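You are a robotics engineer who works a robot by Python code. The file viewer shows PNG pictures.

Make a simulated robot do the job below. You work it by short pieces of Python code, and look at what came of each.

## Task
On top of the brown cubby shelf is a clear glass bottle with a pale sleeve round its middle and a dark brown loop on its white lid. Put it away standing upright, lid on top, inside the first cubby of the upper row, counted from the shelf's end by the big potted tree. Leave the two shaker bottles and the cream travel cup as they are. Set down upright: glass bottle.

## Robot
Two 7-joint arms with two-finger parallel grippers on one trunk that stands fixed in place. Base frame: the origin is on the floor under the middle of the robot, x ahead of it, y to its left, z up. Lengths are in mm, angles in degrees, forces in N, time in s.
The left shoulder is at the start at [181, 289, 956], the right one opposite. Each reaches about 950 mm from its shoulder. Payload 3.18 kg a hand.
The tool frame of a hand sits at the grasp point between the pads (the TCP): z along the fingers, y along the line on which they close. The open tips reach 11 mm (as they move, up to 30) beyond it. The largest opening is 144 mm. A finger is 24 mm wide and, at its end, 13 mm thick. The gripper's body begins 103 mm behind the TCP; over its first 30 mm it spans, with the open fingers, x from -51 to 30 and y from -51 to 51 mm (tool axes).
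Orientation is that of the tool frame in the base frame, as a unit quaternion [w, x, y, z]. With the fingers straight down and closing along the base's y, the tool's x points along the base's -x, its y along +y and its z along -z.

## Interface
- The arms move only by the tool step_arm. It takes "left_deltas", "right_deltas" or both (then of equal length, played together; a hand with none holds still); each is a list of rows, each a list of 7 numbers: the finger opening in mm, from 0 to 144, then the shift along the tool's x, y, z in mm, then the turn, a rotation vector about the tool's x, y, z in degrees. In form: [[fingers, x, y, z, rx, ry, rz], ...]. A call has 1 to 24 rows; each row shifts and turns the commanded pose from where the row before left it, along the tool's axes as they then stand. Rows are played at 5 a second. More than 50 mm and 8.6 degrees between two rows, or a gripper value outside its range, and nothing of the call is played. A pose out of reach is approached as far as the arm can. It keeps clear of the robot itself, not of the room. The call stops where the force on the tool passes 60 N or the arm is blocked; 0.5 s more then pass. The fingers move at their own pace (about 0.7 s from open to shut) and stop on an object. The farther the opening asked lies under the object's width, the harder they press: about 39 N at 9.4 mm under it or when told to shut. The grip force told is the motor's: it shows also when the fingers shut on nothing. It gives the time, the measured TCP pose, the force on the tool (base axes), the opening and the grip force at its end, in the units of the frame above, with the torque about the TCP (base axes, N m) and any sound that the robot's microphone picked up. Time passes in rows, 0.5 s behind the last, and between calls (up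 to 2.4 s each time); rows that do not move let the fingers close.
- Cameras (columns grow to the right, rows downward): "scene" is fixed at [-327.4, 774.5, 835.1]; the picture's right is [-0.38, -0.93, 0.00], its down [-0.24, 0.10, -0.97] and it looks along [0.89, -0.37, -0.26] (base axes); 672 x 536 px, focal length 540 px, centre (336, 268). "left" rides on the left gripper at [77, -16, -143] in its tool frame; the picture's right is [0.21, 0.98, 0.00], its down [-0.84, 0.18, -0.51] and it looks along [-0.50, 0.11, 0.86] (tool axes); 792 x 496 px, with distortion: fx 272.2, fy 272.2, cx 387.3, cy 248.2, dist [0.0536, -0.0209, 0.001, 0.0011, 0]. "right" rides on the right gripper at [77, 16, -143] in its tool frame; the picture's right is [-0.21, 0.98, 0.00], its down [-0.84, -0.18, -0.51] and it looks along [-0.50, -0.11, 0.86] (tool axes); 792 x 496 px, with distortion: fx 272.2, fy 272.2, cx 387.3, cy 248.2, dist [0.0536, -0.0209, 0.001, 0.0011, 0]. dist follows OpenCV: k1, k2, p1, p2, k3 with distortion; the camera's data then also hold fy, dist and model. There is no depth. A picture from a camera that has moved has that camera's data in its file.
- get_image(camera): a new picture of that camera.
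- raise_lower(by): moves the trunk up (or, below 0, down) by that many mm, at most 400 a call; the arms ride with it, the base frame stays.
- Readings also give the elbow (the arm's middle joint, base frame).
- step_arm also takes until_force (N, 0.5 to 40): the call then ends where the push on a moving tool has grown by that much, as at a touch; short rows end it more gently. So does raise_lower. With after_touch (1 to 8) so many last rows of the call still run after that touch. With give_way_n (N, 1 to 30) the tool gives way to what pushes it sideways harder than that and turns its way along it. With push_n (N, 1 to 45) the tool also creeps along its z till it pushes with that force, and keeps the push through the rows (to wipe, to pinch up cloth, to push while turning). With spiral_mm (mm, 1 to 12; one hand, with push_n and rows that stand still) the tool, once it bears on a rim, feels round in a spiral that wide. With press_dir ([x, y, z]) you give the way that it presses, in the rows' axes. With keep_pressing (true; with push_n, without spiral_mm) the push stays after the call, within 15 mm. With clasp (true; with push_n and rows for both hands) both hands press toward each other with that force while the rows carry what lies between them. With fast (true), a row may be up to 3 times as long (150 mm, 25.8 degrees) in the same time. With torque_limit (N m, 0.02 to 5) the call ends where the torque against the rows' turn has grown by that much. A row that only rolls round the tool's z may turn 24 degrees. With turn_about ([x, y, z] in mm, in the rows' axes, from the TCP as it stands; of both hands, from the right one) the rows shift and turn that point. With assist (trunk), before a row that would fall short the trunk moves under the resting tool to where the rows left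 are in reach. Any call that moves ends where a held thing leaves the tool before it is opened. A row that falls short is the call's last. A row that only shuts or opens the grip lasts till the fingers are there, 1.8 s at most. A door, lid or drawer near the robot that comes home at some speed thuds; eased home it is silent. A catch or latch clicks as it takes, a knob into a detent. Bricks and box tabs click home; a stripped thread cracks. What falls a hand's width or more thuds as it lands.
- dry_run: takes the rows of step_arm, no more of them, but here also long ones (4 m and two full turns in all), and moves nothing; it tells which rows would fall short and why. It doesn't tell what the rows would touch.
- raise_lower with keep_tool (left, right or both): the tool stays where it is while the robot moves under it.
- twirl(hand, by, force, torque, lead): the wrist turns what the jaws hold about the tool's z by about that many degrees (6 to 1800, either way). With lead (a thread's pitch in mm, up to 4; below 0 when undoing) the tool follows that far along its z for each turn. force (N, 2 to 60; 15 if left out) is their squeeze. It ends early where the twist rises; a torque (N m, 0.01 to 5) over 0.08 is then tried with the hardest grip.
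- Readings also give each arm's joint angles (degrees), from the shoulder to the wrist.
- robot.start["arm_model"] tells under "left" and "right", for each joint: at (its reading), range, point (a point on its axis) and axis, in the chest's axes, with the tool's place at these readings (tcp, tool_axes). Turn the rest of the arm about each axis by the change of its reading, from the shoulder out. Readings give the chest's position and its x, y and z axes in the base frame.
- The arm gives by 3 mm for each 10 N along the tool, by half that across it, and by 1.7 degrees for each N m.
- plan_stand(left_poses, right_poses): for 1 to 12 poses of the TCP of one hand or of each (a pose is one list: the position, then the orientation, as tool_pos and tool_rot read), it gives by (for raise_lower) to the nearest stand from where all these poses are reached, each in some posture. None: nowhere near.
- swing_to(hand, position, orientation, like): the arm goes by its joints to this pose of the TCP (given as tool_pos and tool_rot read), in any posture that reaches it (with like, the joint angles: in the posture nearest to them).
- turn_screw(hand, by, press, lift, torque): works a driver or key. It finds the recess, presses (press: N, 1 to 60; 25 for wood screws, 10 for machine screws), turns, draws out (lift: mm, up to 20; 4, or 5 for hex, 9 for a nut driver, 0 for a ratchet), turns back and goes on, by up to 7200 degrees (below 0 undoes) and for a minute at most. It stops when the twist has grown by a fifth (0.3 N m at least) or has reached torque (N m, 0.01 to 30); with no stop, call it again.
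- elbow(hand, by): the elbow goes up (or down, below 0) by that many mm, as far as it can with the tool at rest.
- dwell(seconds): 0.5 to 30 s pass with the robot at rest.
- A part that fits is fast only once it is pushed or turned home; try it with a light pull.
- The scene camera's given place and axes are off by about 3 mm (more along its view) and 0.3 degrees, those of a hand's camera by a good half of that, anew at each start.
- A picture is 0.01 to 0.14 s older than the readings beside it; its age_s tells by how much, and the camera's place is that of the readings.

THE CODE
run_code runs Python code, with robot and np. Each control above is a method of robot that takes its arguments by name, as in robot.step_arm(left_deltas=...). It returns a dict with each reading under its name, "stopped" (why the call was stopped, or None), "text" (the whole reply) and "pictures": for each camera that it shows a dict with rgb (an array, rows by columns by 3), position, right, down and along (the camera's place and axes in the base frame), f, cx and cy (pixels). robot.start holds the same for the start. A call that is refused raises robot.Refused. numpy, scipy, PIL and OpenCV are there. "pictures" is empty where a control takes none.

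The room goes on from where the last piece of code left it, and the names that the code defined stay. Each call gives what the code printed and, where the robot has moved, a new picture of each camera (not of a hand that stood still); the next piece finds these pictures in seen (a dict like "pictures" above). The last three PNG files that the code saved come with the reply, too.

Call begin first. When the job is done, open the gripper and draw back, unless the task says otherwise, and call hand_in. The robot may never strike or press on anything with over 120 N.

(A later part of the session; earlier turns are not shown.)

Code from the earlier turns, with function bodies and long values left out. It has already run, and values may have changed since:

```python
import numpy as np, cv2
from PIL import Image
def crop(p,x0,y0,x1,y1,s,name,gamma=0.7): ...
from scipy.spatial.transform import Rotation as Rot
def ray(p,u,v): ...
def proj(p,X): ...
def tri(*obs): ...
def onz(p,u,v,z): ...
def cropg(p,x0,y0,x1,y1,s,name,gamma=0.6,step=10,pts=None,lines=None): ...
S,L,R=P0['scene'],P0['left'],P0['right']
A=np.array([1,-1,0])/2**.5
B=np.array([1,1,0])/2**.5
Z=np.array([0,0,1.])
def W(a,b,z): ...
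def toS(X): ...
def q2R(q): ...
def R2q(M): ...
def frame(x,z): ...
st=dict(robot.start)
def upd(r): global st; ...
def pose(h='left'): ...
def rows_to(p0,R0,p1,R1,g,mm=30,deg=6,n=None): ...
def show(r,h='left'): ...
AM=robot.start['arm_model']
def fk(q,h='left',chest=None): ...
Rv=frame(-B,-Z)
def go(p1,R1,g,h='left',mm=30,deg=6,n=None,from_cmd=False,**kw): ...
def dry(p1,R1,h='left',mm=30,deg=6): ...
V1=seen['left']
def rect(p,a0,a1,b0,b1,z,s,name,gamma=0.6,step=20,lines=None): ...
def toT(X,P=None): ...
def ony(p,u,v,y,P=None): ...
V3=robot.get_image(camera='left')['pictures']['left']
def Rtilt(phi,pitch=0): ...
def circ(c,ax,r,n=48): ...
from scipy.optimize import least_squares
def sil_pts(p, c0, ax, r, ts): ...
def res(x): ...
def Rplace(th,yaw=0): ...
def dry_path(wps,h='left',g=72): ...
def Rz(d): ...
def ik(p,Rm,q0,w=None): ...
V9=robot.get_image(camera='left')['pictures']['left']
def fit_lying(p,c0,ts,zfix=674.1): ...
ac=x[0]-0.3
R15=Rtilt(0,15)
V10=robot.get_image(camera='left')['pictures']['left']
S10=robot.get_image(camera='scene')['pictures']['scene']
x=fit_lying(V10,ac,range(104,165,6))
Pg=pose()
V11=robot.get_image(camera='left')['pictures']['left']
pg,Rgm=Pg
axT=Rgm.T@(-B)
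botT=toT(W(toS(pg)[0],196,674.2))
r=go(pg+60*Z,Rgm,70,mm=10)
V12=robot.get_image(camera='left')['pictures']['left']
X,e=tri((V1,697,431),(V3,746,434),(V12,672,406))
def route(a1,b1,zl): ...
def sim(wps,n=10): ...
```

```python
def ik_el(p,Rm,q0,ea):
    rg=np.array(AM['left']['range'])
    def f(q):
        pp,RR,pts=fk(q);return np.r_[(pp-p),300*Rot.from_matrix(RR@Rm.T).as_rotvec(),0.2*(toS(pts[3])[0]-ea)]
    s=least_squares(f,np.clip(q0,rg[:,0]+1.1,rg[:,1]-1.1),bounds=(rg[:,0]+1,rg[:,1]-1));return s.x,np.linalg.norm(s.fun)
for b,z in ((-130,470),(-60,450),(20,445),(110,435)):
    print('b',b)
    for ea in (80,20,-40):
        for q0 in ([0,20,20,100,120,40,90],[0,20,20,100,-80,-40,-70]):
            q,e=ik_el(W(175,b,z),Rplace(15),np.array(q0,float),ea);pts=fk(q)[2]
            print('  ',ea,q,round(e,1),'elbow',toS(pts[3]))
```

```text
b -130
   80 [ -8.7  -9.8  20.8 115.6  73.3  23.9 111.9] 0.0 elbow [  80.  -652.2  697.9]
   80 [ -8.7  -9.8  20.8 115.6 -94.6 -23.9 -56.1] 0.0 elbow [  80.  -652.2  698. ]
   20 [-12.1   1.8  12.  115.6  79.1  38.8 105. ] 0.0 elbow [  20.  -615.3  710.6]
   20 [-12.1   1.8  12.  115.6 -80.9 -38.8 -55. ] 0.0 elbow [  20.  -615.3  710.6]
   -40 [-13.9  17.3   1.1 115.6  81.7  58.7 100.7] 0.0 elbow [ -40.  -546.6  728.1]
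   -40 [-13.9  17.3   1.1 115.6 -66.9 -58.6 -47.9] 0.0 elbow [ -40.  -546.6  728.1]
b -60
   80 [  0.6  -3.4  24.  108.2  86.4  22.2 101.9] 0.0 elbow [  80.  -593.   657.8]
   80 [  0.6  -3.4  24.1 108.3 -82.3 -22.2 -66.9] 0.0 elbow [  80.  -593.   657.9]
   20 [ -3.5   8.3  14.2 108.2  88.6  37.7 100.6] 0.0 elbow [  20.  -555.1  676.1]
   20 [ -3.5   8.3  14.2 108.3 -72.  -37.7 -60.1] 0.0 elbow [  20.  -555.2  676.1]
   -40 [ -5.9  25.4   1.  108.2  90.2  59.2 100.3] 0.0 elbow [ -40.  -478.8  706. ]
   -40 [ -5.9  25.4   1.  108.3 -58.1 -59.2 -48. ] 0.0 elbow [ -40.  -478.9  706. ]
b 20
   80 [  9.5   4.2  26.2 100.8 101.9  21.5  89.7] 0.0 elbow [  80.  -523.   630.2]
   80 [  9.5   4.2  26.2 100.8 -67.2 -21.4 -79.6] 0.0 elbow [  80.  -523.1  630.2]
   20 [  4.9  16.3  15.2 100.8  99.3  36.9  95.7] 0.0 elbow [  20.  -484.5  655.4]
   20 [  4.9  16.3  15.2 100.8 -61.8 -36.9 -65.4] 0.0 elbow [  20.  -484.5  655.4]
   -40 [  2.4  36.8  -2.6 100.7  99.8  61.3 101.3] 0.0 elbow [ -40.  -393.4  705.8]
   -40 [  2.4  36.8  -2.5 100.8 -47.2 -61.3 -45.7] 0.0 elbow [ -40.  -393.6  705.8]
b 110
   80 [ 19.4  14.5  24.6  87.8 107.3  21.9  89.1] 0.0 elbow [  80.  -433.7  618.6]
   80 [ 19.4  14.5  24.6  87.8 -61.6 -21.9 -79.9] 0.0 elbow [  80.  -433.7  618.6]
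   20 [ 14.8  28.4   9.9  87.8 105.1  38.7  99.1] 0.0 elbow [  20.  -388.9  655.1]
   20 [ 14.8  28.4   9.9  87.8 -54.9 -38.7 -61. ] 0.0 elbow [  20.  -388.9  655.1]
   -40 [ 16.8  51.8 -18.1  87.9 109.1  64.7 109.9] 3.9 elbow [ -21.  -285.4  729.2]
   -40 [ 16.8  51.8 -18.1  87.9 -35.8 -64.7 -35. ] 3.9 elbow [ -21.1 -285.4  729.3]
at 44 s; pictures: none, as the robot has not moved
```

```python
# sample points of bottle + hand in tool frame
bp=[]
for h,r_ in ((0,40),(25,41.5),(100,41.5),(130,37),(162,37)):
    bp+=list(circ(botT+axT*h,axT,r_,12))
hp=[[x,y,z] for x in (-51,30) for y in (-55,55) for z in (-103,-190)]+[[x,y,z] for x in (-14,14) for y in (-70,70) for z in (-35,27)]+[[100,-16+y,z] for y in (-22,22) for z in (-135,-170)]
BP=np.array(bp);HP=np.array(hp,float)
def sdist(Xs):
    s=np.array([toS(x) for x in Xs])
    d=np.stack([np.maximum(-s[:,0],0),np.maximum(-s[:,1],0),np.maximum(s[:,2]-634,0)],1)
    return np.linalg.norm(d,axis=1).min()
def clear(q):
    p,Rm,pts=fk(q)
    arm=np.vstack([np.linspace(pts[3],pts[4],4),np.linspace(pts[4],pts[5],6),np.linspace(pts[5],pts[6],3)])
    return sdist(p+BP@Rm.T),sdist(p+HP@Rm.T),sdist(arm)-60
def jl(q0,q1,n=10):
    for s in np.linspace(0,1,n+1):
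        q=q0+(q1-q0)*s;p,Rm,pts=fk(q);M=np.stack([A,B,Z],1)
        print('  ',toS(p),'z',np.round(Rm[:,2]@M,2).tolist(),'lid',np.round((Rm@axT)@M,2).tolist(),'clr',np.array(clear(q)),'el',toS(pts[3]))
qn=np.array(st['left_joint angles'])
qs,e=ik(W(20,-60,760),R15,qn);print(qs,e)
for q1 in ([-12.1,1.8,12,115.6,79.1,38.8,105.],[-12.1,1.8,12,115.6,-80.9,-38.8,-55.]):
    print(q1);jl(qs,np.array(q1))
```

```text
[ -18.9   44.6   90.8  125.8  128.3 -137.5   82.5] 0.009683348647141354
[-12.1, 1.8, 12, 115.6, 79.1, 38.8, 105.0]
   [ 20. -60. 760.] z [-0.0, 0.26, -0.97] lid [0.01, -1.0, 0.0] clr [ 85.2 110.8 274.2] el [-116.8 -384.   835.1]
   [ 63.7 -68.  709.8] z [0.21, 0.21, -0.95] lid [0.19, -0.98, 0.1] clr [ 29.2  72.  224.7] el [-113.4 -407.   818.6]
   [104.7 -68.9 670.4] z [0.4, 0.22, -0.89] lid [0.36, -0.91, 0.23] clr [  0.8  49.5 178.8] el [-107.6 -430.3  802.4]
   [138.9 -63.7 638.6] z [0.54, 0.29, -0.79] lid [0.48, -0.79, 0.37] clr [  0.   22.7 139.4] el [ -99.5 -454.1  786.7]
   [164.1 -55.4 611.2] z [0.63, 0.39, -0.67] lid [0.55, -0.65, 0.52] clr [  0.    0.  111.7] el [ -89.  -478.   771.8]
   [179.5 -47.7 585.8] z [0.65, 0.52, -0.55] lid [0.57, -0.49, 0.66] clr [  0.    0.  102.3] el [ -76.2 -501.9  757.9]
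   [186.3 -44.6 561.2] z [0.6, 0.66, -0.45] lid [0.52, -0.34, 0.78] clr [  0.    0.  114.6] el [ -61.1 -525.7  745.2]
   [186.5 -49.3 536.7] z [0.5, 0.78, -0.36] lid [0.43, -0.2, 0.88] clr [  0.    0.  142.9] el [ -43.8 -549.1  733.9]
   [182.8 -64.3 512.9] z [0.36, 0.88, -0.3] lid [0.3, -0.1, 0.95] clr [ 17.3   7.1 177.2] el [ -24.4 -571.9  724.3]
   [178.1 -91.  490.4] z [0.19, 0.95, -0.27] lid [0.15, -0.03, 0.99] clr [ 48.1  45.8 216.3] el [  -3.1 -594.   716.5]
   [ 175.1 -129.8  470.2] z [0.0, 0.97, -0.26] lid [-0.01, -0.0, 1.0] clr [ 87.5 100.  259.1] el [  19.9 -615.1  710.6]
[-12.1, 1.8, 12, 115.6, -80.9, -38.8, -55.0]
   [ 20. -60. 760.] z [-0.0, 0.26, -0.97] lid [0.01, -1.0, 0.0] clr [ 85.2 110.8 274.2] el [-116.8 -384.   835.1]
   [-24.9 -46.5 712.2] z [-0.14, 0.3, -0.94] lid [0.01, -1.0, -0.04] clr [ 41.6  52.8 223.4] el [-113.4 -407.   818.6]
   [-69.9 -41.1 668.6] z [-0.29, 0.33, -0.9] lid [-0.05, -1.0, -0.07] clr [ 36.   23.1 175.9] el [-107.6 -430.3  802.4]
   [-109.1  -42.2  632.1] z [-0.44, 0.37, -0.81] lid [-0.16, -0.99, -0.05] clr [ 59.5  58.9 136.7] el [ -99.5 -454.1  786.7]
   [-135.8  -46.9  603.2] z [-0.57, 0.43, -0.7] lid [-0.31, -0.95, 0.04] clr [ 78.   63.5 110.9] el [ -89.  -478.   771.8]
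   [-143.8  -52.2  580.7] z [-0.64, 0.51, -0.57] lid [-0.45, -0.87, 0.19] clr [ 79.2  90.5 103.7] el [ -76.2 -501.9  757.9]
   [-128.3  -56.7  561.2] z [-0.65, 0.61, -0.45] lid [-0.56, -0.72, 0.4] clr [ 63.8  66.4 117.2] el [ -61.1 -525.7  745.2]
   [-86.8 -61.9 541.2] z [-0.59, 0.73, -0.35] lid [-0.58, -0.52, 0.63] clr [ 30.1  54.2 145.7] el [ -43.8 -549.1  733.9]
   [-19.6 -72.2 518.8] z [-0.45, 0.85, -0.28] lid [-0.48, -0.29, 0.83] clr [ 13.6  11.8 179. ] el [ -24.4 -571.9  724.3]
   [ 69.9 -93.1 494.1] z [-0.24, 0.94, -0.25] lid [-0.28, -0.09, 0.96] clr [ 46.9  43.8 216.7] el [  -3.1 -594.   716.5]
   [ 175.2 -129.8  470.1] z [0.0, 0.97, -0.26] lid [-0.01, -0.0, 1.0] clr [ 87.5 100.  259.1] el [  19.9 -615.1  710.6]
at 44 s; pictures: none, as the robot has not moved
```

```python
def clear_pose(p,Rm): return min(sdist(p+BP@Rm.T),sdist(p+HP@Rm.T))
def mkpath(q0,q1,n=16,marg=70):
    w=[]
    for s in np.linspace(0,1,n+1):
        p,Rm,_=fk(q0+(q1-q0)*s)
        while clear_pose(p,Rm)<marg: p=p-3*B
        w.append((p,Rm))
    return w
paths={}
for nm,q1 in (('pos',[-12.1,1.8,12,115.6,79.1,38.8,105.]),('neg',[-12.1,1.8,12,115.6,-80.9,-38.8,-55.])):
    w=[(W(150,60,770),R15)]+mkpath(qs,np.array(q1))+[(W(175,-60,450),Rplace(15)),(W(175,20,447),Rplace(15)),(W(175,110,445),Rplace(15)),(W(175,110,430),Rplace(15))]
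    paths[nm]=w;print(nm);print(np.array([toS(p) for p,_ in w]).round().tolist());dry_path(w,g=70);sim(w,3)
```

```text
pos
[[150.0, 60.0, 770.0], [20.0, -60.0, 760.0], [47.0, -117.0, 727.0], [74.0, -135.0, 699.0], [100.0, -144.0, 675.0], [123.0, -148.0, 654.0], [143.0, -150.0, 635.0], [159.0, -148.0, 618.0], [171.0, -142.0, 602.0], [180.0, -144.0, 586.0], [185.0, -144.0, 570.0], [187.0, -141.0, 555.0], [187.0, -138.0, 540.0], [185.0, -133.0, 525.0], [182.0, -127.0, 510.0], [179.0, -119.0, 496.0], [177.0, -113.0, 483.0], [175.0, -130.0, 470.0], [175.0, -60.0, 450.0], [175.0, 20.0, 447.0], [175.0, 110.0, 445.0], [175.0, 110.0, 430.0]]
[1, 2, 3, 4, 5, 6, 7, 8, 9, 10, 11, 12, 13, 14, 15, 16, 17, 18, 19, 20, 21, 22] left hand would fall short: row 9, 15, 16, 17, 18, 19, 20, 21 (row 9: the arm would meet the robot's body; short by 5.0 mm and 3.0 degrees; another posture of the arm reaches the last pose; with assist the robot looks for a place from which the rows are in reach)
   [   4.7   69.    61.6  112.6  122.1 -137.    96.6] 0.0 elbow [ -57.7 -223.4  860.8] wrist [ 149.9   -5.  1012.5]
   [ -10.1   44.6   88.3  125.8  135.6 -151.4   91.5] 0.0 elbow [-101.6 -369.1  803.8] wrist [  19.9 -125.  1002.5]
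   [  -9.5   34.3   87.9  133.   137.7 -146.1   96.4] 0.0 elbow [ -92.1 -425.6  772.4] wrist [  13.5 -172.9  969.5]
   [  -5.1   27.9   84.4  134.5  136.1 -142.   100.1] 0.0 elbow [ -69.9 -450.3  738.5] wrist [   8.2 -187.7  935.4]
   [  -0.3   21.5   81.4  134.9  133.5 -138.4  103.3] 0.0 elbow [ -39.9 -470.4  704.6] wrist [   4.5 -199.3  900.4]
   [   4.8   14.9   79.4  134.7  130.3 -135.4  105.9] 0.0 elbow [  -2.4 -488.1  672.7] wrist [   2.5 -210.8  864.9]
   [   9.9    7.8   78.8  134.3  126.8 -132.6  107.6] 0.0 elbow [  42.2 -505.3  645.4] wrist [   2.6 -225.2  829.2]
   [  15.2    0.8   79.4  133.4  123.  -129.9  108.6] 0.0 elbow [  91.4 -517.8  624. ] wrist [   5.  -239.3  793.8]
   [  20.7   -5.7   81.3  132.   118.8 -126.9  108.8] 0.0 elbow [ 142.3 -525.1  609.6] wrist [   9.9 -253.1  758.9]
   [  25.6  -12.7   84.8  131.   115.4 -123.3  107.8] 0.0 elbow [ 194.6 -535.8  604. ] wrist [  17.4 -275.5  725. ]
   [  30.7  -18.8   89.   129.6  112.1 -118.9  106.2] 0.0 elbow [ 242.9 -541.7  604.9] wrist [  27.7 -297.1  692.6]
   [  47.5  -22.   104.3  127.6  113.5 -130.7  110.2] 0.0 elbow [ 324.2 -489.2  606.6] wrist [  40.7 -314.8  661.9]
   [  60.3  -22.   117.6  125.5  113.2 -136.7  111.8] 0.0 elbow [ 375.3 -441.4  621.2] wrist [  56.6 -331.4  633.4]
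   [  67.6  -22.   125.7  123.2  109.4 -133.1  109.4] 0.0 elbow [ 403.5 -416.3  636. ] wrist [  75.3 -343.6  607.4]
   [  73.7  -21.5  132.4  120.9  105.1 -127.4  106.6] 0.0 elbow [ 424.5 -394.1  651. ] wrist [  96.6 -351.   584.3]
   [  79.5  -20.4  138.5  118.6  101.  -121.3  104. ] 0.0 elbow [ 441.4 -370.5  667.2] wrist [ 120.5 -353.5  564.4]
   [  84.8  -19.   144.1  116.6   97.6 -115.   101.6] 0.0 elbow [ 455.2 -348.   684.4] wrist [ 146.7 -353.7  547.9]
   [  85.4  -22.   146.   115.1   97.6 -105.1  100.9] 6.4 elbow [ 467.2 -362.9  690.7] wrist [ 168.5 -368.4  534. ]
   [  89.6  -15.1  144.   108.2   87.3 -100.    93.2] 0.0 elbow [ 456.9 -312.5  700.2] wrist [ 175.1 -302.5  515. ]
   [ 93.7  -8.1 140.3 101.2  75.9 -92.8  86.9] 0.0 elbow [ 441.2 -263.5  715.3] wrist [ 175.1 -222.5  512. ]
   [ 96.5  -0.7 136.2  89.9  64.9 -82.   79.1] 0.0 elbow [ 415.9 -219.7  729.6] wrist [ 175.1 -132.5  510. ]
   [ 94.9  -0.  136.9  86.7  65.8 -81.   77.1] 0.0 elbow [ 408.4 -221.6  721.8] wrist [ 175.1 -132.5  495. ]
neg
[[150.0, 60.0, 770.0], [20.0, -60.0, 760.0], [-8.0, -108.0, 730.0], [-36.0, -128.0, 701.0], [-64.0, -128.0, 674.0], [-91.0, -116.0, 649.0], [-113.0, -94.0, 628.0], [-131.0, -58.0, 610.0], [-141.0, -49.0, 594.0], [-144.0, -52.0, 581.0], [-137.0, -55.0, 568.0], [-120.0, -85.0, 556.0], [-93.0, -115.0, 544.0], [-56.0, -132.0, 530.0], [-10.0, -131.0, 516.0], [46.0, -126.0, 500.0], [108.0, -117.0, 485.0], [175.0, -130.0, 470.0], [175.0, -60.0, 450.0], [175.0, 20.0, 447.0], [175.0, 110.0, 445.0], [175.0, 110.0, 430.0]]
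[1, 2, 3, 4, 5, 6, 7, 8, 9, 10, 11, 12, 13, 14, 15, 16, 17, 18, 19, 20, 21, 22] every row is in reach
   [   4.7   69.    61.6  112.6  122.1 -137.    96.6] 0.0 elbow [ -57.7 -223.4  860.8] wrist [ 149.9   -5.  1012.5]
   [ -10.1   44.6   88.3  125.8  135.6 -151.4   91.5] 0.0 elbow [-101.6 -369.1  803.8] wrist [  19.9 -125.  1002.5]
   [  -8.    33.5   88.2  133.9  131.3 -155.7   88. ] 0.0 elbow [ -87.8 -427.4  765. ] wrist [  13.5 -178.9  969.5]
   [  -0.8   24.9   86.1  136.9  124.  -162.8   81.2] 0.0 elbow [ -51.7 -454.8  716. ] wrist [   8.2 -205.7  935.4]
   [   9.9   18.5   84.   136.4  106.1 -163.    62.8] 0.0 elbow [   2.2 -452.8  664.8] wrist [   4.5 -211.3  900.4]
   [  19.1   13.6   82.5  133.9   75.3 -146.3   30.4] 0.0 elbow [  54.9 -442.   630.7] wrist [   2.5 -204.9  864.9]
   [  12.9   12.8   76.2  129.8   56.1 -124.2   15.1] 0.0 elbow [  35.8 -468.6  643.1] wrist [   2.7 -189.2  829.2]
   [   8.    15.6   68.7  123.7   42.4 -109.     7.6] 0.0 elbow [  11.  -471.   659.9] wrist [   5.  -161.4  793.7]
   [  2.   15.9  62.6 121.4  31.4 -96.9   2.2] 0.0 elbow [  -8.5 -490.2  678.2] wrist [   9.9 -163.2  758.9]
   [ -4.2  15.3  56.3 120.7  20.4 -87.   -1.5] 0.0 elbow [ -24.6 -513.2  698.6] wrist [  17.4 -179.5  725. ]
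   [ -9.3  15.6  49.5 120.1   8.9 -79.7  -3.9] 0.0 elbow [ -38.5 -527.9  718.1] wrist [  27.7 -198.1  692.5]
   [-16.2  13.2  41.9 122.2  -5.1 -73.5  -4.8] 0.0 elbow [ -47.  -561.   744.5] wrist [  40.7 -245.8  661.8]
   [-21.7  11.7  33.2 123.3 -20.6 -70.   -4.7] 0.0 elbow [ -52.2 -584.8  768.3] wrist [  56.6 -295.4  633.3]
   [-24.4  12.7  24.4 122.6 -33.9 -69.9  -5.9] 0.0 elbow [ -58.7 -588.   781. ] wrist [  75.3 -331.6  607.3]
   [-23.9  16.4  16.4 120.8 -42.7 -71.7 -10.7] 0.0 elbow [ -66.7 -569.7  779.3] wrist [  96.6 -348.   584.2]
   [-21.5  21.1   8.5 118.8 -48.5 -73.5 -18.3] 0.0 elbow [ -72.5 -541.7  770. ] wrist [ 120.5 -356.5  564.3]
   [-17.3  26.3   0.8 116.7 -51.8 -74.3 -28.6] 0.0 elbow [ -73.7 -505.6  755.4] wrist [ 146.7 -356.7  547.8]
   [-13.   29.9  -8.2 115.6 -55.7 -74.9 -39.7] 0.0 elbow [ -69.6 -478.5  741.9] wrist [ 175.  -372.3  535.1]
   [ -5.4  33.9  -6.1 108.2 -50.8 -69.7 -41.2] 0.0 elbow [ -57.1 -434.   721.6] wrist [ 175.  -302.5  515. ]
   [  2.3  39.1  -4.4 101.2 -45.1 -64.  -43.8] 0.0 elbow [ -44.2 -382.4  712.5] wrist [ 175.  -222.5  512. ]
   [ 13.1  44.1  -5.7  89.9 -41.6 -56.2 -45.7] 0.0 elbow [ -20.2 -325.2  706.4] wrist [ 175.  -132.5  510. ]
   [ 14.9  43.   -7.2  86.7 -44.3 -55.3 -43.7] 0.0 elbow [ -12.3 -325.4  698.8] wrist [ 175.  -132.5  495. ]
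at 44 s; pictures: scene
```

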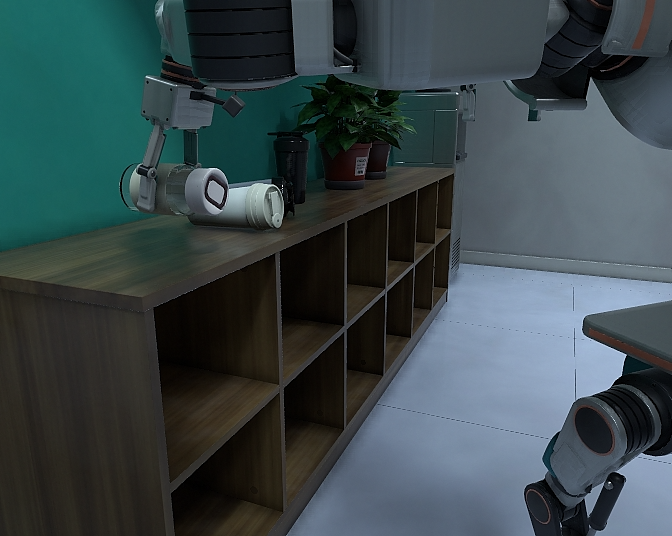

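```python
w=paths['neg']
def follow(wps,g=70,mm=20,deg=4,**kw):
    p0,R0=pose();rows=[]
    for p1,R1 in wps:
        rows+=rows_to(p0,R0,p1,R1,g,mm,deg);p0,R0=p1,R1
    assert len(rows)<=24,len(rows)
    t=robot.dry_run(left_deltas=rows)['text'];print(len(rows),t)
    if 'every row is in reach' not in t: return None
    r=upd(robot.step_arm(left_deltas=rows,**kw));show(r);print(' err',pose()[0]-p0,'clear',np.array(clear(np.array(st['left_joint angles']))));return r
r=follow(w[:4])
```

```text
21 every row is in reach
stopped None | t 49.0
 pos [215.6 689.5 701.8] shelf [ -35.  -128.3  701.8] 
 x [-0.053, -0.954, -0.296] z [-0.177, 0.301, -0.937]
 F [0.0, 0.6, -1.8] M [0.04, -0.01, 0.02] gap 80.6 grip 36.9 
 q [-13.5, 25.9, 85.6, 136.9, 110.7, -138.9, 69.2] elbow [-72.0, 476.1, 771.2]
  > left joints allow a turn about the tool's z of: [250.0, -110.0]
 err [ 1.  -0.9  1.1] clear [ 72.6 113.1 253.9]
at 49 s; pictures: scene, left
```

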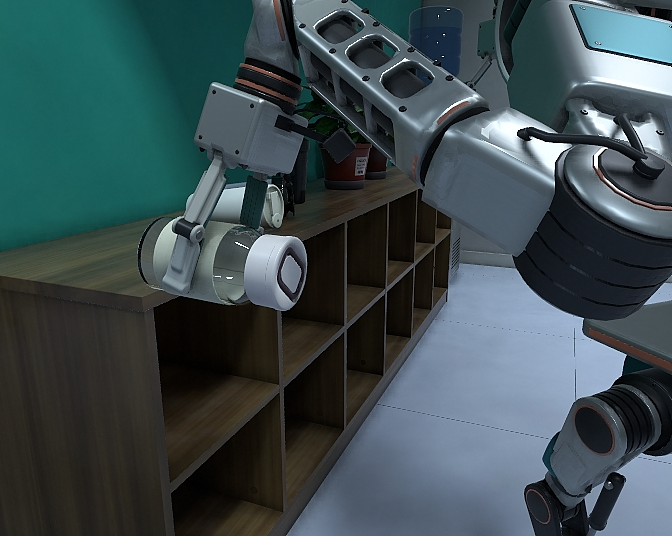

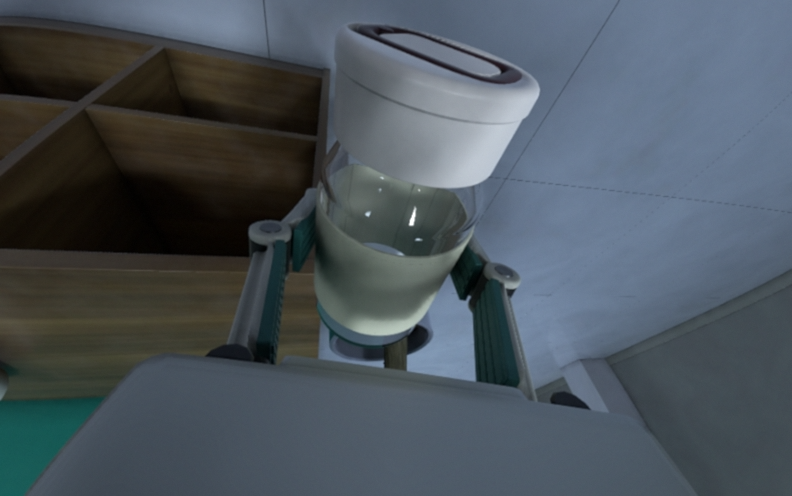

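```python
V13=seen['left']
r=follow(w[4:11],deg=5)
```

```text
19 every row is in reach
stopped None | t 53.3
 pos [193.8 812.7 568.9] shelf [-137.5  -56.6  568.9] 
 x [-0.722, -0.664, 0.196] z [-0.657, 0.568, -0.496]
 F [1.2, -0.6, -2.6] M [0.0, -0.01, -0.01] gap 80.6 grip 37.0 
 q [-14.2, 19.4, 47.1, 120.1, 10.2, -81.3, 3.8] elbow [-80.7, 431.6, 742.5]
  > left joints allow a turn about the tool's z of: [240.0, -30.0]
 err [-1.4 -0.8  0.5] clear [ 71.7  73.4 110.3]
at 53 s; pictures: scene, left
```

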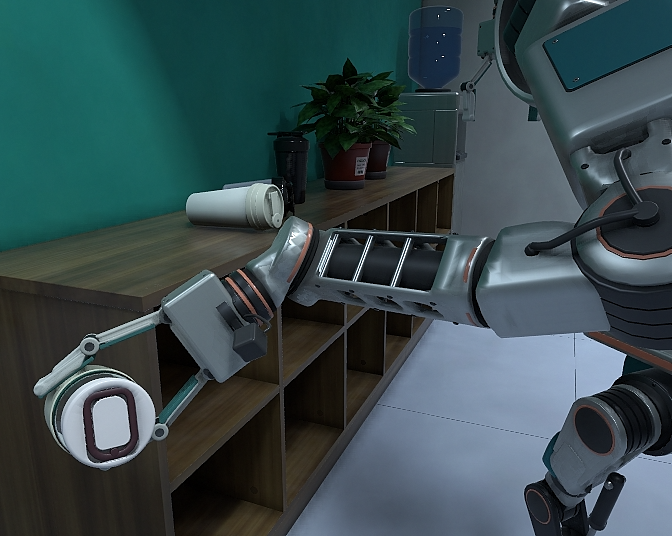

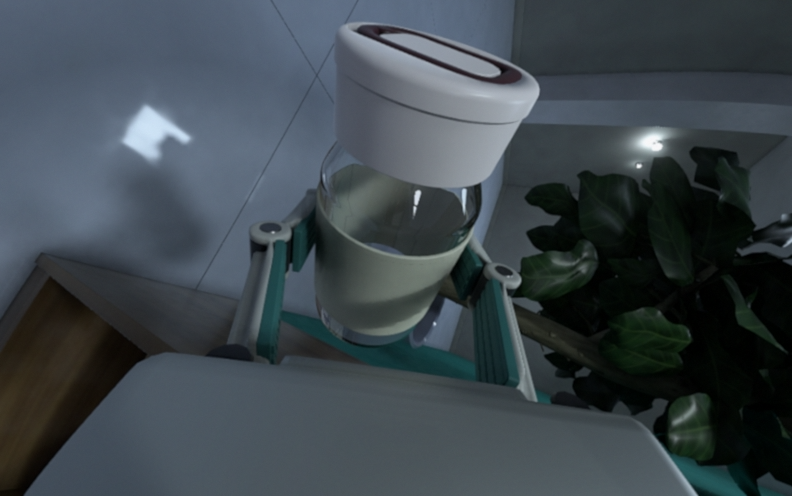

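```python
r=follow(w[11:15],deg=5)
if r and not r['stopped']: r=follow(w[15:18],deg=5)
upd(robot.dwell(seconds=0.5))
V14=robot.get_image(camera='left')['pictures']['left'];S14=robot.get_image(camera='scene')['pictures']['scene']
```

```text
13 every row is in reach
stopped None | t 56.4
 pos [231.4 668.9 513. ] shelf [  -9.3 -131.7  513. ] 
 x [-0.584, -0.034, 0.811] z [-0.424, 0.865, -0.269]
 F [0.5, -0.3, -3.1] M [0.03, -0.01, -0.05] gap 80.6 grip 37.1 
 q [-25.4, 21.3, 13.1, 120.2, -40.0, -77.7, -5.4] elbow [-114.2, 430.3, 790.4]
  > left joints allow a turn about the tool's z of: [250.0, -90.0]
 err [-0.3 -0.7 -2.8] clear [ 75.3  73.5 242. ]
12 every row is in reach
stopped None | t 59.4
 pos [362.3 540.7 469.3] shelf [ 173.9 -129.8  469.3] 
 x [0.001, 0.258, 0.966] z [0.007, 0.966, -0.258]
 F [-0.2, -0.3, -2.6] M [0.0, 0.06, 0.01] gap 80.6 grip 37.9 
 q [-12.5, 35.2, -11.9, 116.4, -51.2, -81.2, -35.8] elbow [-40.1, 491.9, 750.5]
  > left joints allow a turn about the tool's z of: [220.0, -220.0]
 err [-0.9  0.8 -0.8] clear [ 87.2  99.3 258.7]
at 60 s; pictures: scene, left
```

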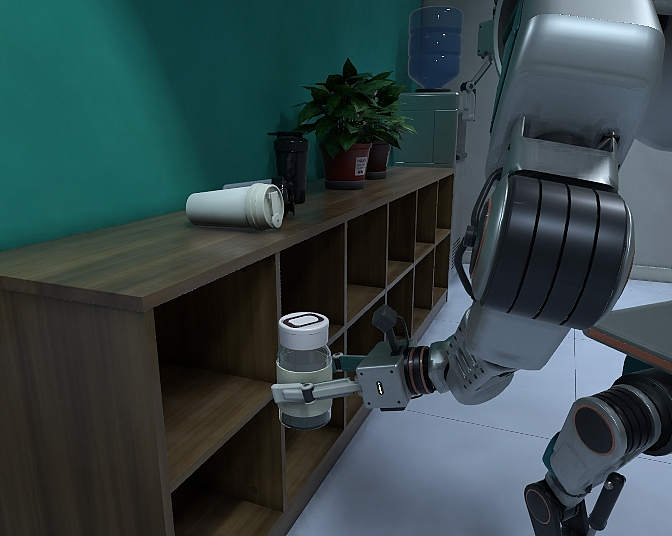

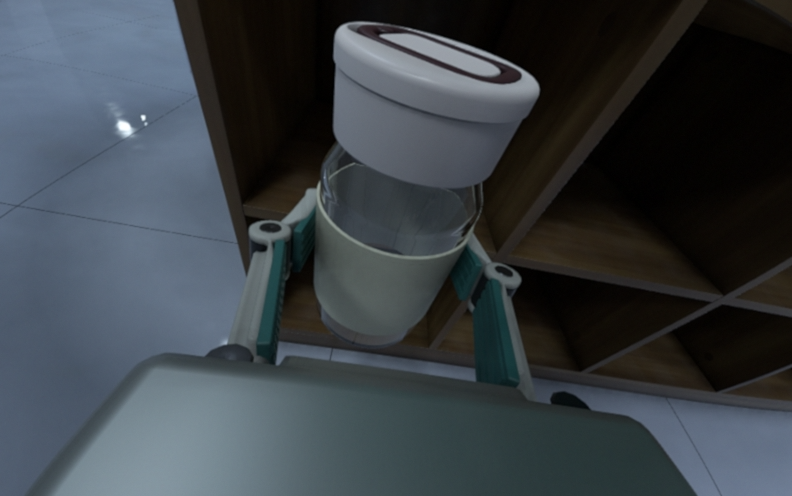

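```python
cub=[np.array([W(19,2,362),W(331,2,362),W(331,2,613),W(19,2,613),W(19,2,362)]),np.array([W(19,2,362),W(19,360,362),W(331,360,362),W(331,2,362)])]
p,Rm=pose()
def botmod(p,Rm):
    return [circ(p+Rm@(botT+axT*h),Rm@axT,r_) for h,r_ in ((0,37),(25,41.3),(98,41.3),(128,36),(157,36.5))]
print('axis',((Rm@axT)@np.stack([A,B,Z],1)).round(3).tolist(),'bottom',toS(p+Rm@botT))
cropg(V14,130,0,730,400,2,'a.png',gamma=0.5,lines=cub+botmod(p,Rm),step=20)
cropg(S14,140,240,440,500,4,'b.png',lines=cub+botmod(p,Rm),step=20)
X,e=tri((V14,243.5,205),(S,170,484),(V13,317,137));print(toS(X),e)
X,e=tri((V14,497.5,254),(S,278,383.5),(V13,86,106));print(toS(X),e)
```

```text
axis [-0.007, -0.001, 1.0] bottom [ 174.3 -128.9  401.3]
[ 20.7   0.4 358.4] [3.6, 1.7, 4.6]
[332.9   0.9 359.6] [3.7, 4.5, 4.2]
at 60 s; pictures: a.png, b.png
```

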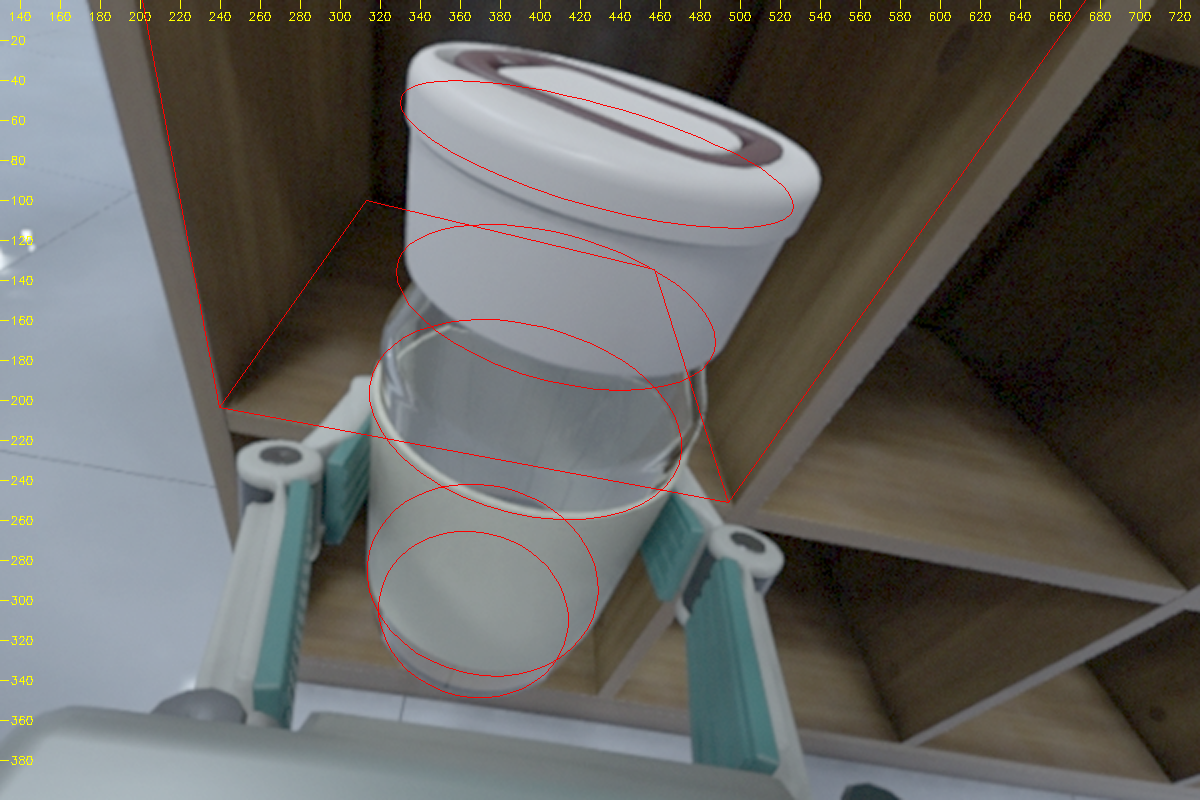

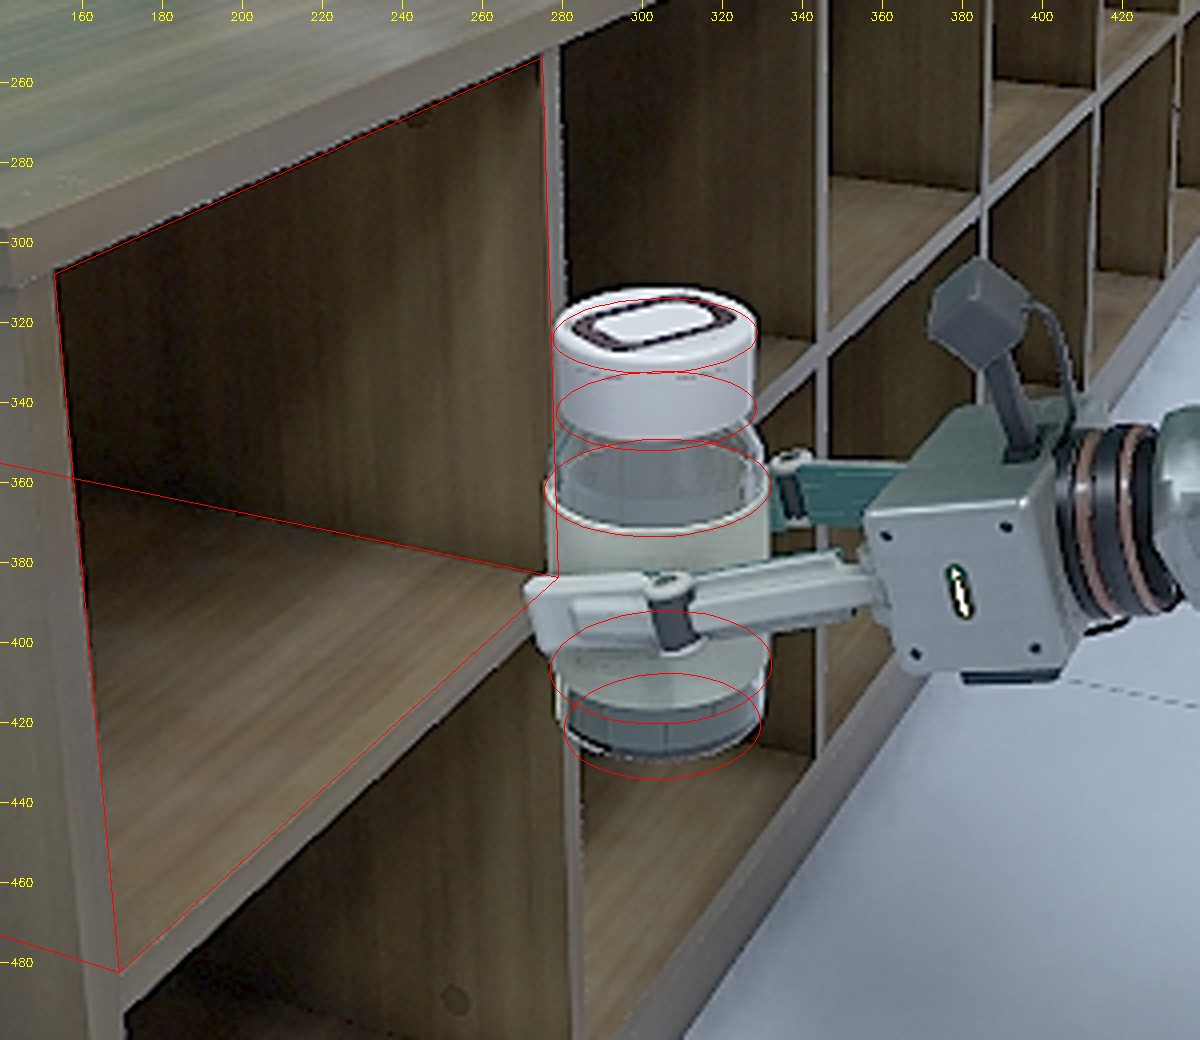

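```python
Rp=Rplace(15)
r=follow([(W(175,-70,448),Rp),(W(175,20,447),Rp)],mm=12,until_force=6)
if r and not r['stopped']: r=follow([(W(175,115,445),Rp)],mm=10,until_force=6)
upd(robot.dwell(seconds=1));print(st['left_wrist_force'],st['left_moment'])
V15=robot.get_image(camera='left')['pictures']['left'];S15=robot.get_image(camera='scene')['pictures']['scene']
cropg(S15,130,240,430,500,4,'b.png',step=20)
```

```text
14 every row is in reach
stopped None | t 66.7
 pos [468.6 646.8 449.1] shelf [174.1  20.4 449.1] 
 x [0.006, 0.26, 0.966] z [-0.002, 0.966, -0.26]
 F [0.6, -0.1, -2.4] M [0.02, -0.01, 0.01] gap 80.6 grip 37.1 
 q [2.7, 44.2, -9.1, 101.6, -40.4, -69.7, -39.6] elbow [41.3, 538.7, 727.9]
  > left joints allow a turn about the tool's z of: [160.0, -190.0]
 err [-0.4  0.9  2.1] clear [  0.    0.  108.7]
10 every row is in reach
stopped None | t 71.0
 pos [536.9 713.  445.9] shelf [175.6 115.5 445.9] 
 x [-0.003, 0.256, 0.967] z [-0.001, 0.967, -0.256]
 F [0.4, -1.3, -3.0] M [0.0, 0.0, -0.01] gap 80.6 grip 37.6 
 q [14.5, 48.2, -10.7, 89.1, -38.5, -59.9, -41.1] elbow [100.6, 554.6, 717.9]
  > left joints allow a turn about the tool's z of: [160.0, -220.0]
 err [ 0.7 -0.1  0.9] clear [ 0.   0.  14.1]
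[-0.5, -0.4, -3.1] [-0.01, -0.02, -0.03]
at 72 s; pictures: scene, left, b.png
```

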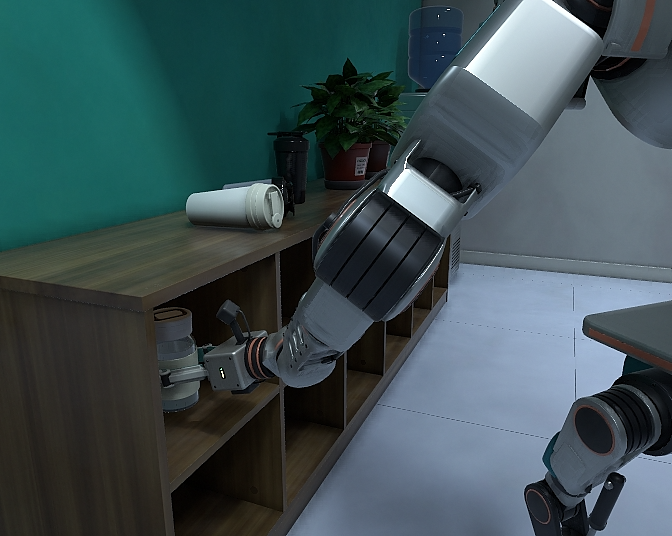

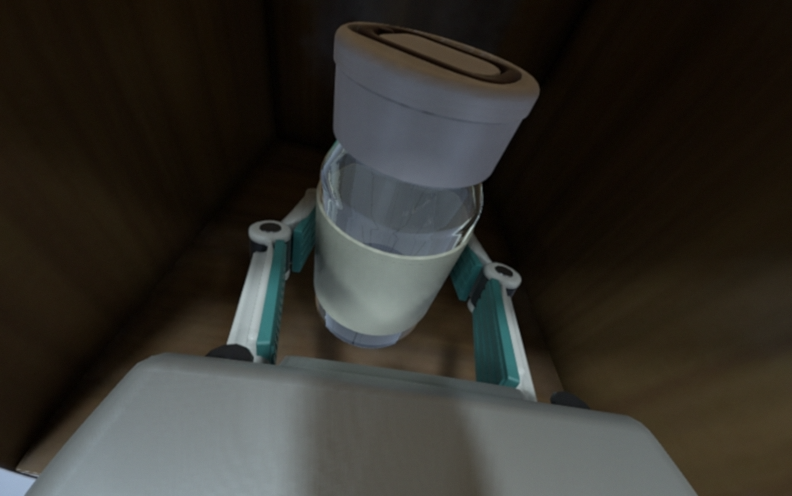

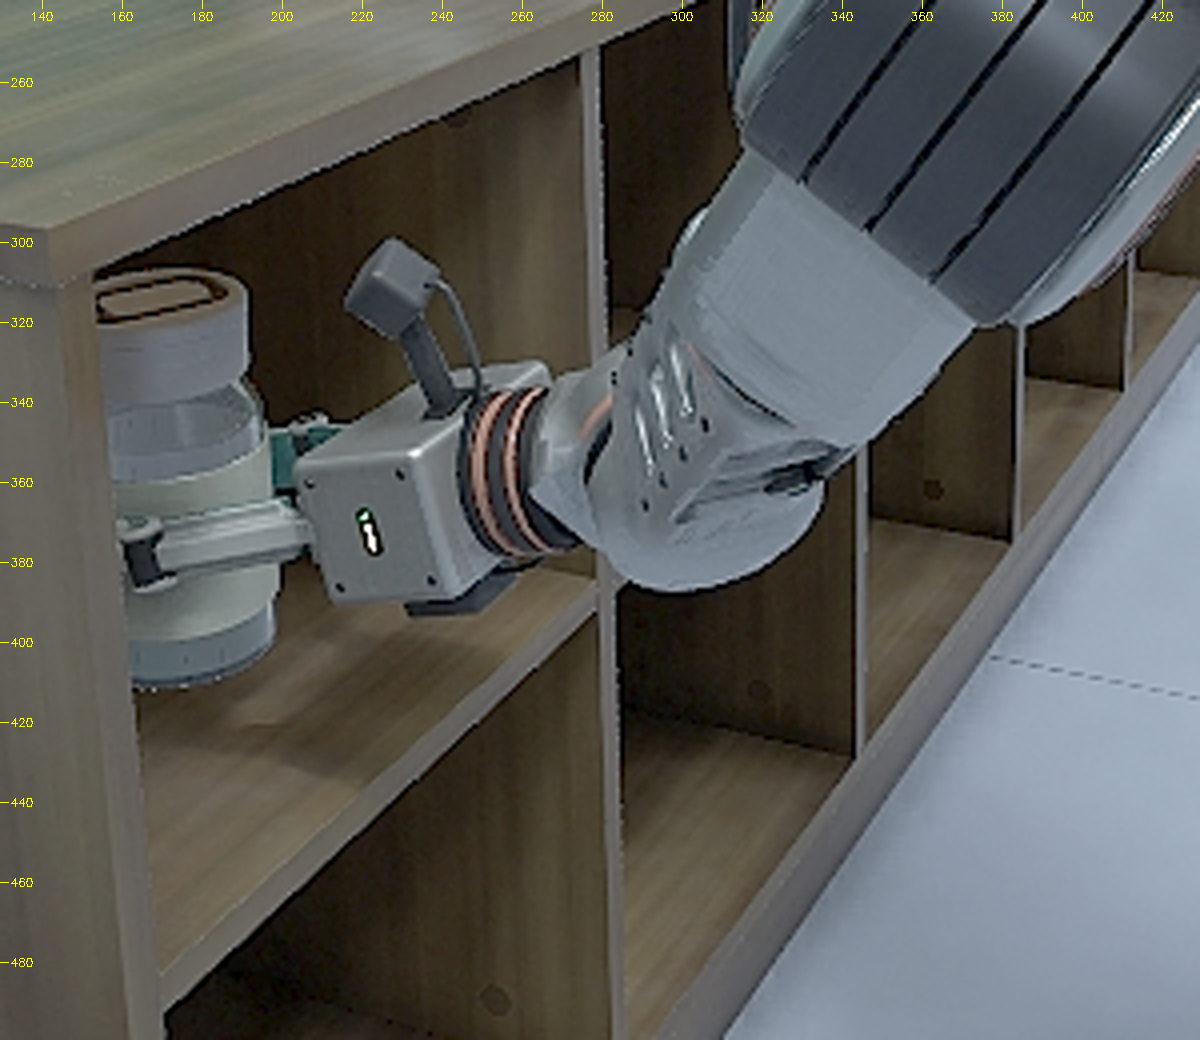

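```python
r=go(W(175,115,433),Rp,70,mm=3,until_force=3)
if not r['stopped']: r=go(W(175,115,418),Rp,70,mm=1,until_force=3)
upd(robot.dwell(seconds=1));print(toS(pose()[0]),st['left_wrist_force'],st['left_moment'])
dn=pose()[1].T@(-Z)
for i in range(4):
    if st['left_wrist_force'][2]>-0.3: break
    upd(robot.step_arm(left_deltas=[[70]+[float(v) for v in dn]+[0,0,0]]+[[70,0,0,0,0,0,0]]*4))
    print(toS(pose()[0]),st['left_wrist_force'],st['left_moment'])
S16=robot.get_image(camera='scene')['pictures']['scene']
cropg(S16,130,240,430,500,4,'b.png',step=20)
```

```text
stopped None | t 73.5
 pos [535.1 712.2 431.9] shelf [174.9 113.6 431.9] 
 x [-0.002, 0.256, 0.967] z [0.0, 0.967, -0.256]
 F [0.2, 0.7, -2.3] M [0.01, 0.01, 0.03] gap 80.6 grip 37.7 
 q [16.0, 47.0, -12.0, 86.5, -40.7, -59.1, -39.7] elbow [104.7, 549.8, 710.2]
  > left joints allow a turn about the tool's z of: [160.0, -230.0]
stopped stopped in row 14 (left hand): the force on the tool changed by as much as was asked; the commanded pose now lies on the row's line, as far along as the tool got | t 76.9
 pos [535.8 714.6 421.8] shelf [173.7 115.8 421.8] 
 x [0.002, 0.257, 0.966] z [0.002, 0.966, -0.257]
 F [-0.1, 1.0, 0.3] M [-0.05, -0.02, 0.03] gap 80.6 grip 37.2 
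 q [17.4, 46.2, -13.0, 84.1, -42.2, -58.3, -39.0] elbow [106.5, 544.8, 707.2]
  > left joints allow a turn about the tool's z of: [160.0, -230.0]
  > stopped in row 14 (left hand): the force on the tool changed by as much as was asked; the commanded pose now lies on the row's line, as far along as the tool got
[173.7 115.8 421.8] [0.4, -0.3, -0.1] [-0.04, -0.05, -0.01]
at 78 s; pictures: scene, left, b.png
```

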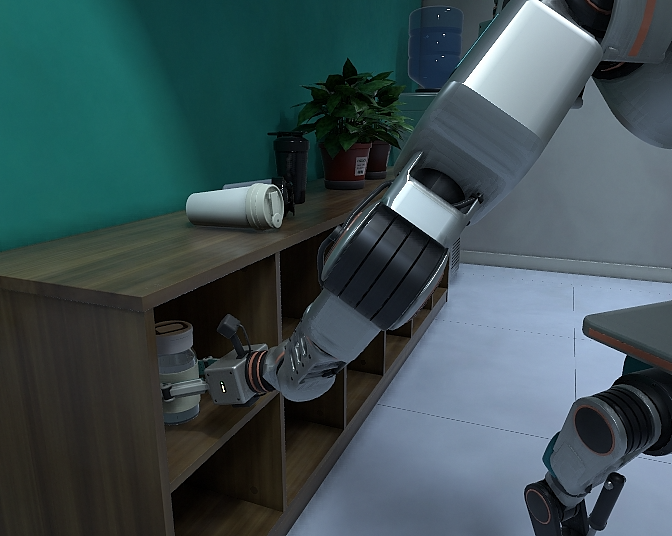

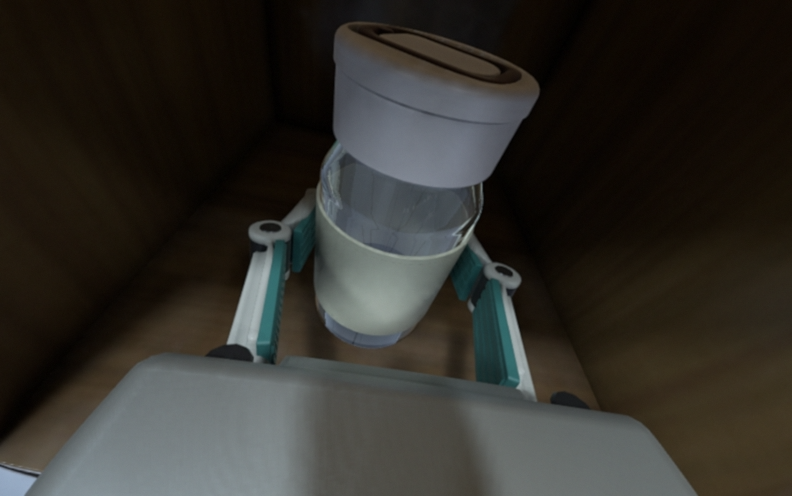

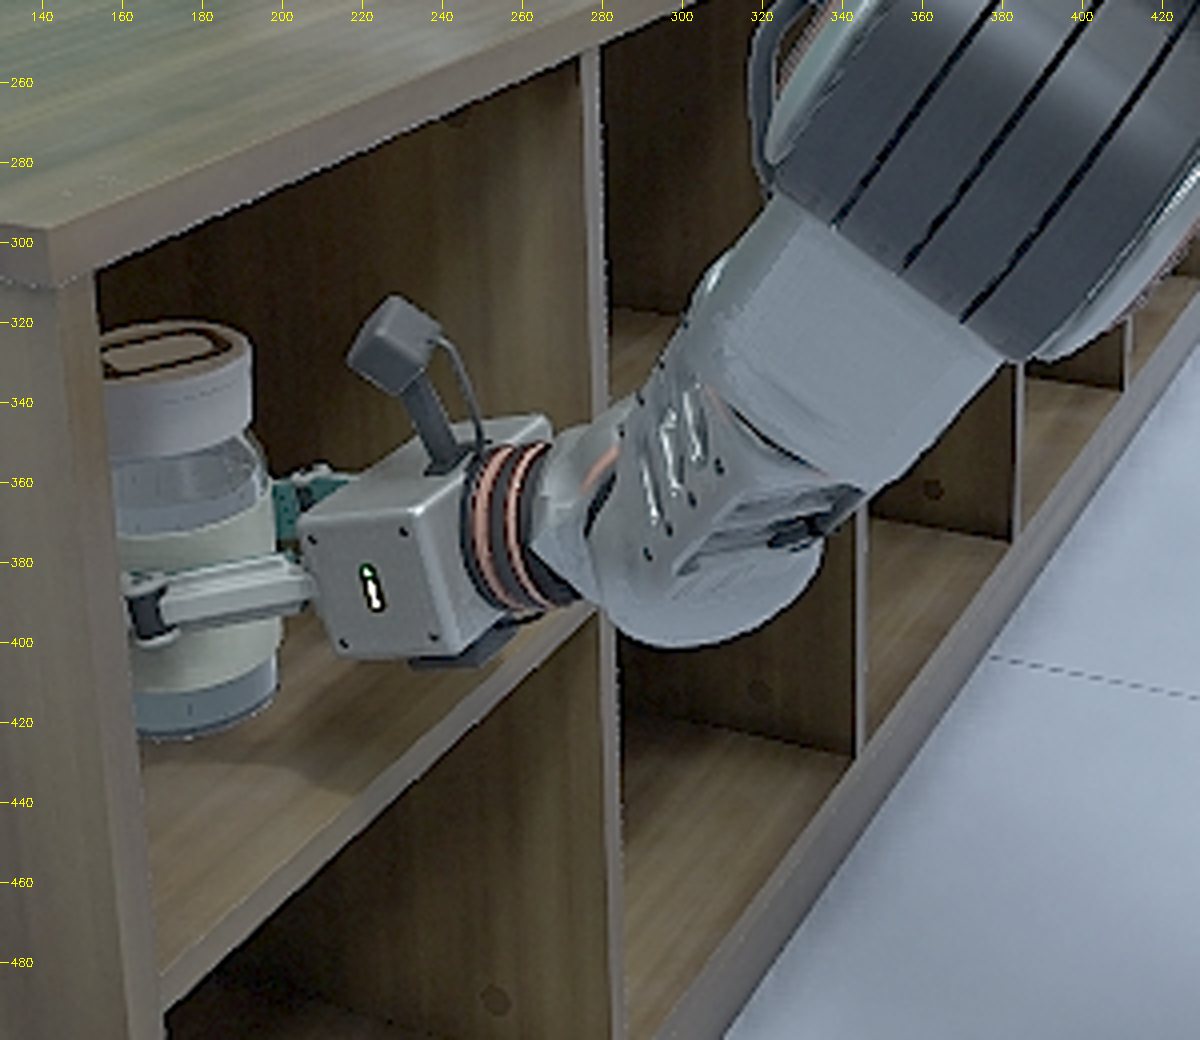

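```python
r=upd(robot.step_arm(left_deltas=[[g,0,0,0,0,0,0] for g in (76,76,80,80,84,84,90,98,108,118,125,125,125)]));show(r)
```

```text
stopped None | t 81.0
 pos [536.  714.4 421.6] shelf [173.9 115.8 421.6] 
 x [0.0, 0.261, 0.965] z [-0.0, 0.965, -0.261]
 F [-0.8, -0.5, -0.1] M [-0.02, 0.01, -0.01] gap 125.1 grip 0.0 
 q [17.4, 46.1, -13.0, 84.1, -42.2, -58.3, -38.9] elbow [106.5, 544.8, 707.2]
  > left joints allow a turn about the tool's z of: [160.0, -230.0]
at 81 s; pictures: scene, left
```

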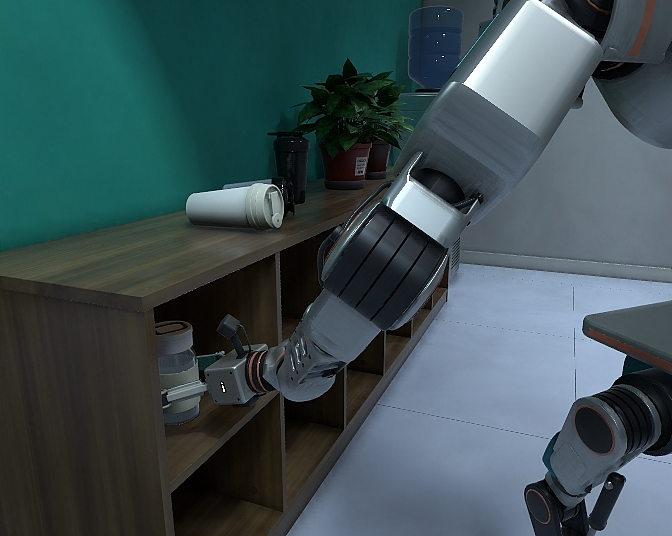

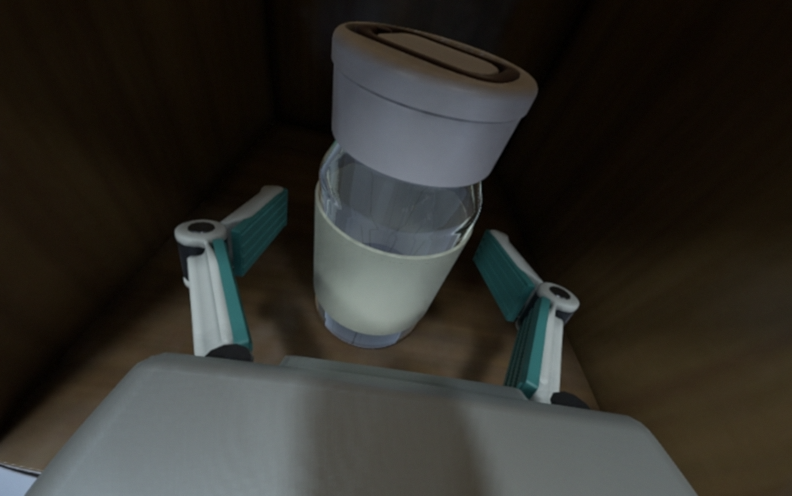

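```python
r=follow([(W(174,20,440),Rp),(W(174,-120,470),Rp)],g=125,mm=15,until_force=6)
upd(robot.dwell(seconds=3))
V17=robot.get_image(camera='left')['pictures']['left'];S17=robot.get_image(camera='scene')['pictures']['scene']
mod=[circ(W(174,115.5,359+h),Z,r_) for h,r_ in ((0,37),(25,41.3),(98,41.3),(128,36),(157,36.5))]
cropg(V17,200,0,620,300,3,'a.png',gamma=0.5,lines=mod+cub,step=20)
g=lambda p:cv2.resize(((p['rgb'][110:250,160:400]/255.)**0.6*255).astype(np.uint8),None,fx=4,fy=4,interpolation=cv2.INTER_CUBIC)
Image.fromarray(np.vstack([g(S),g(S17)])).save('b.png')
cropg(S17,130,240,430,500,4,'c.png',step=20)
```

```text
17 every row is in reach
stopped None | t 91.3
 pos [369.5 547.1 472. ] shelf [ 174.5 -120.2  472. ] 
 x [0.0, 0.261, 0.965] z [-0.001, 0.965, -0.261]
 F [-0.4, -0.5, -0.3] M [-0.03, 0.0, 0.01] gap 125.1 grip 0.0 
 q [-11.8, 35.0, -11.2, 115.4, -50.3, -79.9, -37.1] elbow [-38.1, 493.8, 744.7]
  > left joints allow a turn about the tool's z of: [220.0, -230.0]
 err [ 0.2 -0.5  2. ] clear [ 77.4  89.8 248.8]
at 94 s; pictures: scene, left, a.png, b.png, c.png
```

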